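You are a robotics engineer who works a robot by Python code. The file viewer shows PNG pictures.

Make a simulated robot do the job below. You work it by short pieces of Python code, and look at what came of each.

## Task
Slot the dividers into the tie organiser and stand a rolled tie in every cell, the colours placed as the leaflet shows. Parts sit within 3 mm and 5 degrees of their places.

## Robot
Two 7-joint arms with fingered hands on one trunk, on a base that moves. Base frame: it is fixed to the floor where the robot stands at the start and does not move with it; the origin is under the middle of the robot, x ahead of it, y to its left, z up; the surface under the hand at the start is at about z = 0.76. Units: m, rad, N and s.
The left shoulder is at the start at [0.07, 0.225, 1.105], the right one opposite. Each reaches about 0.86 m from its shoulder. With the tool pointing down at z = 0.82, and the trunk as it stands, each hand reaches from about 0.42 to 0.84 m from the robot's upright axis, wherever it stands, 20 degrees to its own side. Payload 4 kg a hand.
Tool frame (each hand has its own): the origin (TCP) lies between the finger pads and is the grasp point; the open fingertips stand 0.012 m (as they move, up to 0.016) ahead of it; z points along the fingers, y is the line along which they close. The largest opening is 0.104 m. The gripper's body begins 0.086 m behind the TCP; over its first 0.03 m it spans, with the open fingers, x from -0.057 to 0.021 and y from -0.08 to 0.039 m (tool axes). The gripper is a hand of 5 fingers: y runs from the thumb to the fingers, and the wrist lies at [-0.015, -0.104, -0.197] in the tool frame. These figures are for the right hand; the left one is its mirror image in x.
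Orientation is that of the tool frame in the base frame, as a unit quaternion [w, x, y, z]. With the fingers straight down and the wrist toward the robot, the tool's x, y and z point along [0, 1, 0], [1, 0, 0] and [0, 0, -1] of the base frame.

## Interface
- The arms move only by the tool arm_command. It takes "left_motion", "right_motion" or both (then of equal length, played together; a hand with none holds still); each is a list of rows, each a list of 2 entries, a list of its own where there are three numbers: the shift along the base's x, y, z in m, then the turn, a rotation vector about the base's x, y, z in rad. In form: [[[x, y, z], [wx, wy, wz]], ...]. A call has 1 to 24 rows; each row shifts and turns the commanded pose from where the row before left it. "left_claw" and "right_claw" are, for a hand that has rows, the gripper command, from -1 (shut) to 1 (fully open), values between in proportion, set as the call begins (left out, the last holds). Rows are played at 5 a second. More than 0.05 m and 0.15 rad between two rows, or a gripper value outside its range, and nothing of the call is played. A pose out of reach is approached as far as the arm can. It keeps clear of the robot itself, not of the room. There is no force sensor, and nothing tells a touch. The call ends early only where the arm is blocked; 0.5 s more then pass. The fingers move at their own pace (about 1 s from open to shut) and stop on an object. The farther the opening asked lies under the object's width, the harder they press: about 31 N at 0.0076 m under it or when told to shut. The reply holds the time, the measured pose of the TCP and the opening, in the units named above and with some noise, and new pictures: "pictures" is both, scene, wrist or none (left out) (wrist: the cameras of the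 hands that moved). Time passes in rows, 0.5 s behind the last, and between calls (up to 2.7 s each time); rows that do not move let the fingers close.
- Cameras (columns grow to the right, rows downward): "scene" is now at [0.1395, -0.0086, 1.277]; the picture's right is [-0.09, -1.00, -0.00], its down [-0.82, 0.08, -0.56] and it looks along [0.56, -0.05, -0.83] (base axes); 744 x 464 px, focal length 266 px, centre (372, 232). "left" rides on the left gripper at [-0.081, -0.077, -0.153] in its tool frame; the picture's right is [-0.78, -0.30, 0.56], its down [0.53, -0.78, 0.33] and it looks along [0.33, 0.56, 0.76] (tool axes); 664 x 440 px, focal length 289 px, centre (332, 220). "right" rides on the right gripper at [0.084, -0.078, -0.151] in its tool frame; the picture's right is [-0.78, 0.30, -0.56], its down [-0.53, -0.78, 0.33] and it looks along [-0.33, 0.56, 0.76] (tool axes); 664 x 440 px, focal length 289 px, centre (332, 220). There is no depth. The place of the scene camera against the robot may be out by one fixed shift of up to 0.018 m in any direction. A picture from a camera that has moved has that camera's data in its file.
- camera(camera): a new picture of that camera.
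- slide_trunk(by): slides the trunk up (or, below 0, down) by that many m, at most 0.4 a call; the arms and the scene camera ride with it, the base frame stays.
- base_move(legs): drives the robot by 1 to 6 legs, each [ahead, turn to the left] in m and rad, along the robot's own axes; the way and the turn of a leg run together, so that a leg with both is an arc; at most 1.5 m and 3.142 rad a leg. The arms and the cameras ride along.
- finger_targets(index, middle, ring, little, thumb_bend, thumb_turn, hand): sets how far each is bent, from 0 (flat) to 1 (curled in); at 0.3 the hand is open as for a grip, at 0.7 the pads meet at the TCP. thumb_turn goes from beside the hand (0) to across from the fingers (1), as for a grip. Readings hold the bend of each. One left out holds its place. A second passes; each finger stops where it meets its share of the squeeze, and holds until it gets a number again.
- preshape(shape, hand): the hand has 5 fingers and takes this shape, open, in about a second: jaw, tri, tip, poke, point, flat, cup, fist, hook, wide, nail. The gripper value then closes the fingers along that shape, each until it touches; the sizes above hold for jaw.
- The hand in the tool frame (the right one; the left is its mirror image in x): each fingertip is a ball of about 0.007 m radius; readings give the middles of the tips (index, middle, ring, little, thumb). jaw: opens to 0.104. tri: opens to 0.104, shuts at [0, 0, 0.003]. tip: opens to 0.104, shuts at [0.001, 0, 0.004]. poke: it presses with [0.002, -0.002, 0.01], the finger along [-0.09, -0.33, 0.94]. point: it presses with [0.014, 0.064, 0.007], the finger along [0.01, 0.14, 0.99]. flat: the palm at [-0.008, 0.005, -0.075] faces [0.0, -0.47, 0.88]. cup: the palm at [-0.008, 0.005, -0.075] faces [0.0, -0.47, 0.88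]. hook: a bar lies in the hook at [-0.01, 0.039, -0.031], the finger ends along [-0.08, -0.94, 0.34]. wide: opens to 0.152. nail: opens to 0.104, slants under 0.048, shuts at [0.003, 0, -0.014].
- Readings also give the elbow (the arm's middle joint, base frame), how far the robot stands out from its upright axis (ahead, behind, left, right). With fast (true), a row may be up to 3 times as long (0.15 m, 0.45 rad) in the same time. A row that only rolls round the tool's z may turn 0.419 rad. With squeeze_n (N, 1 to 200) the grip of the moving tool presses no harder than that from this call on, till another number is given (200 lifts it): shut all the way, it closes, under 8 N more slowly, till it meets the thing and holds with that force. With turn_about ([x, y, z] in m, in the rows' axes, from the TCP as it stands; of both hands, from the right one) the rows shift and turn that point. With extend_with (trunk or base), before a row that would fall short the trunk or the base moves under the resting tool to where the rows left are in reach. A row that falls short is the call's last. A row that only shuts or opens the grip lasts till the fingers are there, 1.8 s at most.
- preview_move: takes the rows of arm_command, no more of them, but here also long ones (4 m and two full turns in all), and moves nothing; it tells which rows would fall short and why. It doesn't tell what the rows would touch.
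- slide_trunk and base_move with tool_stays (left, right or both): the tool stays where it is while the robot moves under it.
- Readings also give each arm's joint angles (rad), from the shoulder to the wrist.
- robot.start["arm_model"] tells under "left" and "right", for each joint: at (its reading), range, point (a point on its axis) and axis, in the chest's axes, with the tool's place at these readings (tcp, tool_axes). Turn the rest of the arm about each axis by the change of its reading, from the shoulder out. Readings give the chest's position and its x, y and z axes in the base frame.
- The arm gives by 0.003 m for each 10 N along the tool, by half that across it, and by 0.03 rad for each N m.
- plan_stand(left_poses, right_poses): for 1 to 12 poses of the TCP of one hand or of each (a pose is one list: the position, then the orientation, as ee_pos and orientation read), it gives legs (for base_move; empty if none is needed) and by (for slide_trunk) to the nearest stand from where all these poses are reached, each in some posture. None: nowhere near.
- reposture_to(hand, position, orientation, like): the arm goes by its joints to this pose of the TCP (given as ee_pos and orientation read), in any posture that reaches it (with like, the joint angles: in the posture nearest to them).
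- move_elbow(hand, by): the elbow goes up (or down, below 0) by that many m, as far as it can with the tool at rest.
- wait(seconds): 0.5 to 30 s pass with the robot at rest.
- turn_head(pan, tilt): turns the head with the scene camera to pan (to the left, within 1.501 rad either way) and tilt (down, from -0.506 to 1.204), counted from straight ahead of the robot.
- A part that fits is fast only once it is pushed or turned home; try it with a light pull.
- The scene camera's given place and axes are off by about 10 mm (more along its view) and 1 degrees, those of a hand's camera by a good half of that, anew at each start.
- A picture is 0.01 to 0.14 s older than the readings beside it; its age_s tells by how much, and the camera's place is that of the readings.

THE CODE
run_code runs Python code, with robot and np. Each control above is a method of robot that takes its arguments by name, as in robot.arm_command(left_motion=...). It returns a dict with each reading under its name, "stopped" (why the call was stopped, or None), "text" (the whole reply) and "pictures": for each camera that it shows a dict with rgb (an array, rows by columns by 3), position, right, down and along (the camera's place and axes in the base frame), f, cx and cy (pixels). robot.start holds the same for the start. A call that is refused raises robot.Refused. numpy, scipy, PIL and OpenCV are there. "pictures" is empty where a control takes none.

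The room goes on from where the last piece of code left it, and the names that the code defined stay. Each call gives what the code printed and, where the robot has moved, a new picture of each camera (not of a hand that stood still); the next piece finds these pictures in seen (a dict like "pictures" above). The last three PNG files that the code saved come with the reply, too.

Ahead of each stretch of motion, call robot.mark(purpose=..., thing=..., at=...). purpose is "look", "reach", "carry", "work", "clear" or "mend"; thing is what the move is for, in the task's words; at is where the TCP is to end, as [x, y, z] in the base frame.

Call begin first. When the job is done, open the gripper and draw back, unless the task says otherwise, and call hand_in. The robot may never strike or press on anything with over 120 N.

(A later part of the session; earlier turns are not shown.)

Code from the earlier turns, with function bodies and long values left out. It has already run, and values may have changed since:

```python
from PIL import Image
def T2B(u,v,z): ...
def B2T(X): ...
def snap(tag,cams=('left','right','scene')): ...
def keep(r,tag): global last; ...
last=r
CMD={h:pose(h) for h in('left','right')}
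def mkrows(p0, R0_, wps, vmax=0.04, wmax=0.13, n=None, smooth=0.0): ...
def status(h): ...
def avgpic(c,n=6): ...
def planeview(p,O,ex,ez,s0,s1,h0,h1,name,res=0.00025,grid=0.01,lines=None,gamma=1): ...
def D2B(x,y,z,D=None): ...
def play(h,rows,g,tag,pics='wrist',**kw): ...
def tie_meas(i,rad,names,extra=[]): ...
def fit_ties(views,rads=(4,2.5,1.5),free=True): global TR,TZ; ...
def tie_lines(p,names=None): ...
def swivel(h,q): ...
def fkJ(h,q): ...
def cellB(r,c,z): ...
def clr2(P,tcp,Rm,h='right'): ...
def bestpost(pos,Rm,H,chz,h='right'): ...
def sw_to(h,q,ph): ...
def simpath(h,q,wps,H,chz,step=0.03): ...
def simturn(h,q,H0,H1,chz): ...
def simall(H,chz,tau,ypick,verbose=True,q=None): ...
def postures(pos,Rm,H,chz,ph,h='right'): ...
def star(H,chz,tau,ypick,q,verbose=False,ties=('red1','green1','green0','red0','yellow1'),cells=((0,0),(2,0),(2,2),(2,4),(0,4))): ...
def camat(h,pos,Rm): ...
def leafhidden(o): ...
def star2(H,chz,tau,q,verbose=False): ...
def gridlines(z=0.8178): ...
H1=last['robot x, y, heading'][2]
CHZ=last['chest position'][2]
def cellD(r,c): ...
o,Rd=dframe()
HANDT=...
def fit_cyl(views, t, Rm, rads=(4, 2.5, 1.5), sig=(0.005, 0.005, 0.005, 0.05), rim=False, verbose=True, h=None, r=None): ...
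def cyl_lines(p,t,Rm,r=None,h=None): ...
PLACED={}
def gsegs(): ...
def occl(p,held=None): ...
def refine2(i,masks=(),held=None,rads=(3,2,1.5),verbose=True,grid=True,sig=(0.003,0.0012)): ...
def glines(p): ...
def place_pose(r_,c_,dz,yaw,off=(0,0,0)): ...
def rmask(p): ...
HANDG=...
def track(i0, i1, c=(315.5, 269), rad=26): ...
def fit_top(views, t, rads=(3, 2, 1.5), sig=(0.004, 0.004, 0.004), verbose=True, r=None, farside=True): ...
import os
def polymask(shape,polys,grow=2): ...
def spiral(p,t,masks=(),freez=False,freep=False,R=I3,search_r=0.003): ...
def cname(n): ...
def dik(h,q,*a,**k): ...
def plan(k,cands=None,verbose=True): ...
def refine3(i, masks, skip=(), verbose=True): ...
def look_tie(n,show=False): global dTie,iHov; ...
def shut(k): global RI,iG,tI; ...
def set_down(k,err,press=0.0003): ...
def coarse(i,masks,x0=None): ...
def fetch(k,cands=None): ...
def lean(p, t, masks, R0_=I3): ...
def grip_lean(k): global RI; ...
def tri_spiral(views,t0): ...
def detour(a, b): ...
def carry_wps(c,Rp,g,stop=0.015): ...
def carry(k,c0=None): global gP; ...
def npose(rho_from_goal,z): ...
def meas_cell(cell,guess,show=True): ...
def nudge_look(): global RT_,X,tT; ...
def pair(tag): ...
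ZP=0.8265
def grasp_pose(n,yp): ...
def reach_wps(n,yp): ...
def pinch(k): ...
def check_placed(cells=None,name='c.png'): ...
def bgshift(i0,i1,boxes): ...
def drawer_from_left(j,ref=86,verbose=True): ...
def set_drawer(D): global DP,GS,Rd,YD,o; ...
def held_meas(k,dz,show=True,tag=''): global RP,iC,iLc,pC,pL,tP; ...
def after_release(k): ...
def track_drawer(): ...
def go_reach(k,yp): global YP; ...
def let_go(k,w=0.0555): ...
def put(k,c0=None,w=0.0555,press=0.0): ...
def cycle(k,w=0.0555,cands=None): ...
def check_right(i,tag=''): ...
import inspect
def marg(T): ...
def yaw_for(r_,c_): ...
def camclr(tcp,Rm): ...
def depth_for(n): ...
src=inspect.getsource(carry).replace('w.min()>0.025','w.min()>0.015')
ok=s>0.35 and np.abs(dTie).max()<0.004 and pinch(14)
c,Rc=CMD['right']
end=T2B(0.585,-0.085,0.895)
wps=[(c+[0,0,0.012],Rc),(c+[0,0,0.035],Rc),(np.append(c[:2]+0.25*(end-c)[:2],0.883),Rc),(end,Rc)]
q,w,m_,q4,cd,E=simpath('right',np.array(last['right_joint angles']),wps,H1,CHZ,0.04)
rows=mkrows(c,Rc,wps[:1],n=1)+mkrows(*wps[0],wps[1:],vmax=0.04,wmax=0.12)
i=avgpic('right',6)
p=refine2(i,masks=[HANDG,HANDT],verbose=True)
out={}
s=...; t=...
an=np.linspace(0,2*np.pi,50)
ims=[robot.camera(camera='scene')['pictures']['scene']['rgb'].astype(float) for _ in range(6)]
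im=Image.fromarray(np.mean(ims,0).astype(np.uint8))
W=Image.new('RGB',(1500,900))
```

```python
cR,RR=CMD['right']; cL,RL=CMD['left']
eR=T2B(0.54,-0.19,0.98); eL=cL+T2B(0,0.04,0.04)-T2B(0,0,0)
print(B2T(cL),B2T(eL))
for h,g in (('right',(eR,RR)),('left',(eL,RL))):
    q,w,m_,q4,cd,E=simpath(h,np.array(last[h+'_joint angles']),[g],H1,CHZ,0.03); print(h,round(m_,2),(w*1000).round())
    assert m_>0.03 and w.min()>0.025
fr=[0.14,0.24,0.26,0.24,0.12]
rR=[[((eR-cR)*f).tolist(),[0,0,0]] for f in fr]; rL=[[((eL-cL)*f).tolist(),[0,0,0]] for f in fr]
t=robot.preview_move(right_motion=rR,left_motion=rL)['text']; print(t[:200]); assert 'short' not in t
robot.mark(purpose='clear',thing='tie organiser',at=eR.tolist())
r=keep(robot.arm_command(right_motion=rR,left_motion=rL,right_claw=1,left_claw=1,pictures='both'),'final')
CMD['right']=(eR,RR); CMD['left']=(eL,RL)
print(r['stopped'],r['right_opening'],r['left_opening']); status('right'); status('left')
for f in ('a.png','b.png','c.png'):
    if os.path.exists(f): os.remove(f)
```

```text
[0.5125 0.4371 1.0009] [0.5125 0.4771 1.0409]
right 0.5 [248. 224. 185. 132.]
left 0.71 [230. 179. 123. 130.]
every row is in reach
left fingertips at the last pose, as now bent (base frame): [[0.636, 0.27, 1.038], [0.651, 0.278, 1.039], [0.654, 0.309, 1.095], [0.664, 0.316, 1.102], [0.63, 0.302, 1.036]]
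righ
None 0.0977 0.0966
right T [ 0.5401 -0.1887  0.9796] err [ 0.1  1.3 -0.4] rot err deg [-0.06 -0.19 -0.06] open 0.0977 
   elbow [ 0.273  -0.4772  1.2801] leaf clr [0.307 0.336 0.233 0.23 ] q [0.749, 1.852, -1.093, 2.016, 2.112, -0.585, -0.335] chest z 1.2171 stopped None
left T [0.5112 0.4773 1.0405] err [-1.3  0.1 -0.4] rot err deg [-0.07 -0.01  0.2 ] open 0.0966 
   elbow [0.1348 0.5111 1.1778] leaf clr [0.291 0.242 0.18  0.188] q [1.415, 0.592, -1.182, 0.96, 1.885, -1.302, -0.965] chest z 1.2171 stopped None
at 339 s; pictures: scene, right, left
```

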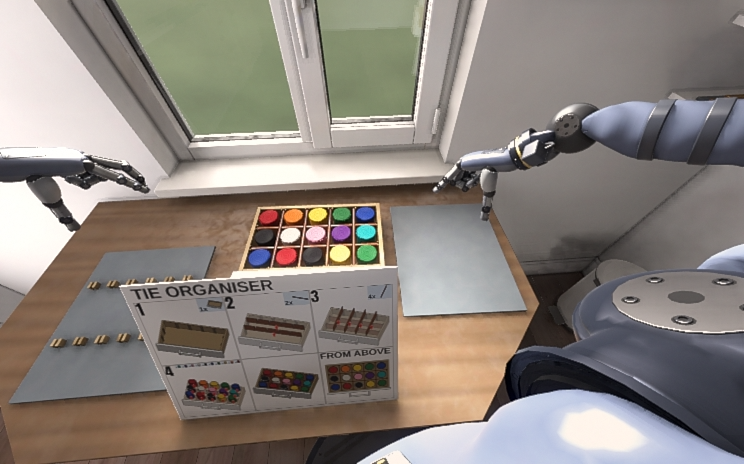

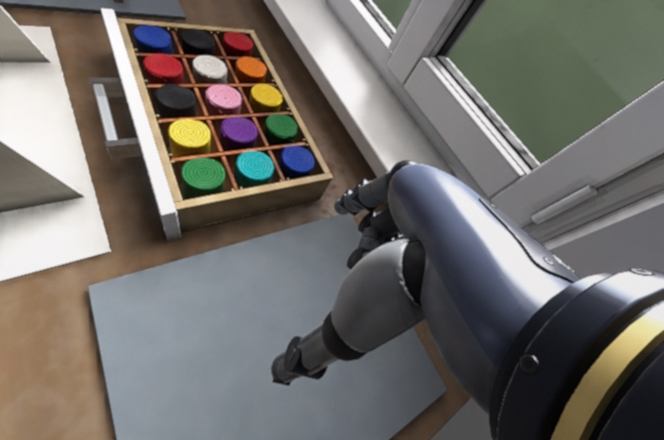

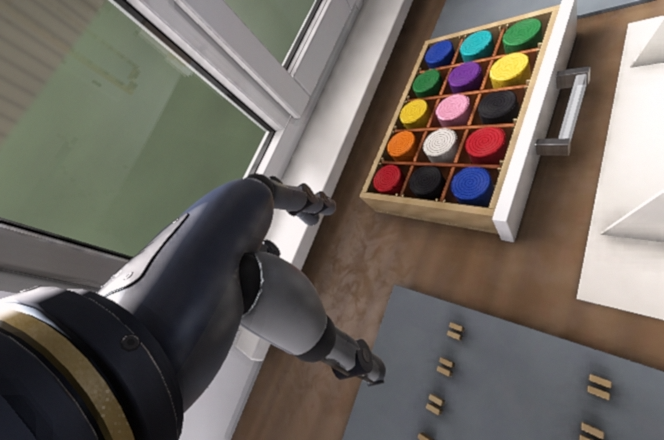

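Request:
hand_in()

```text
Handed in.
```

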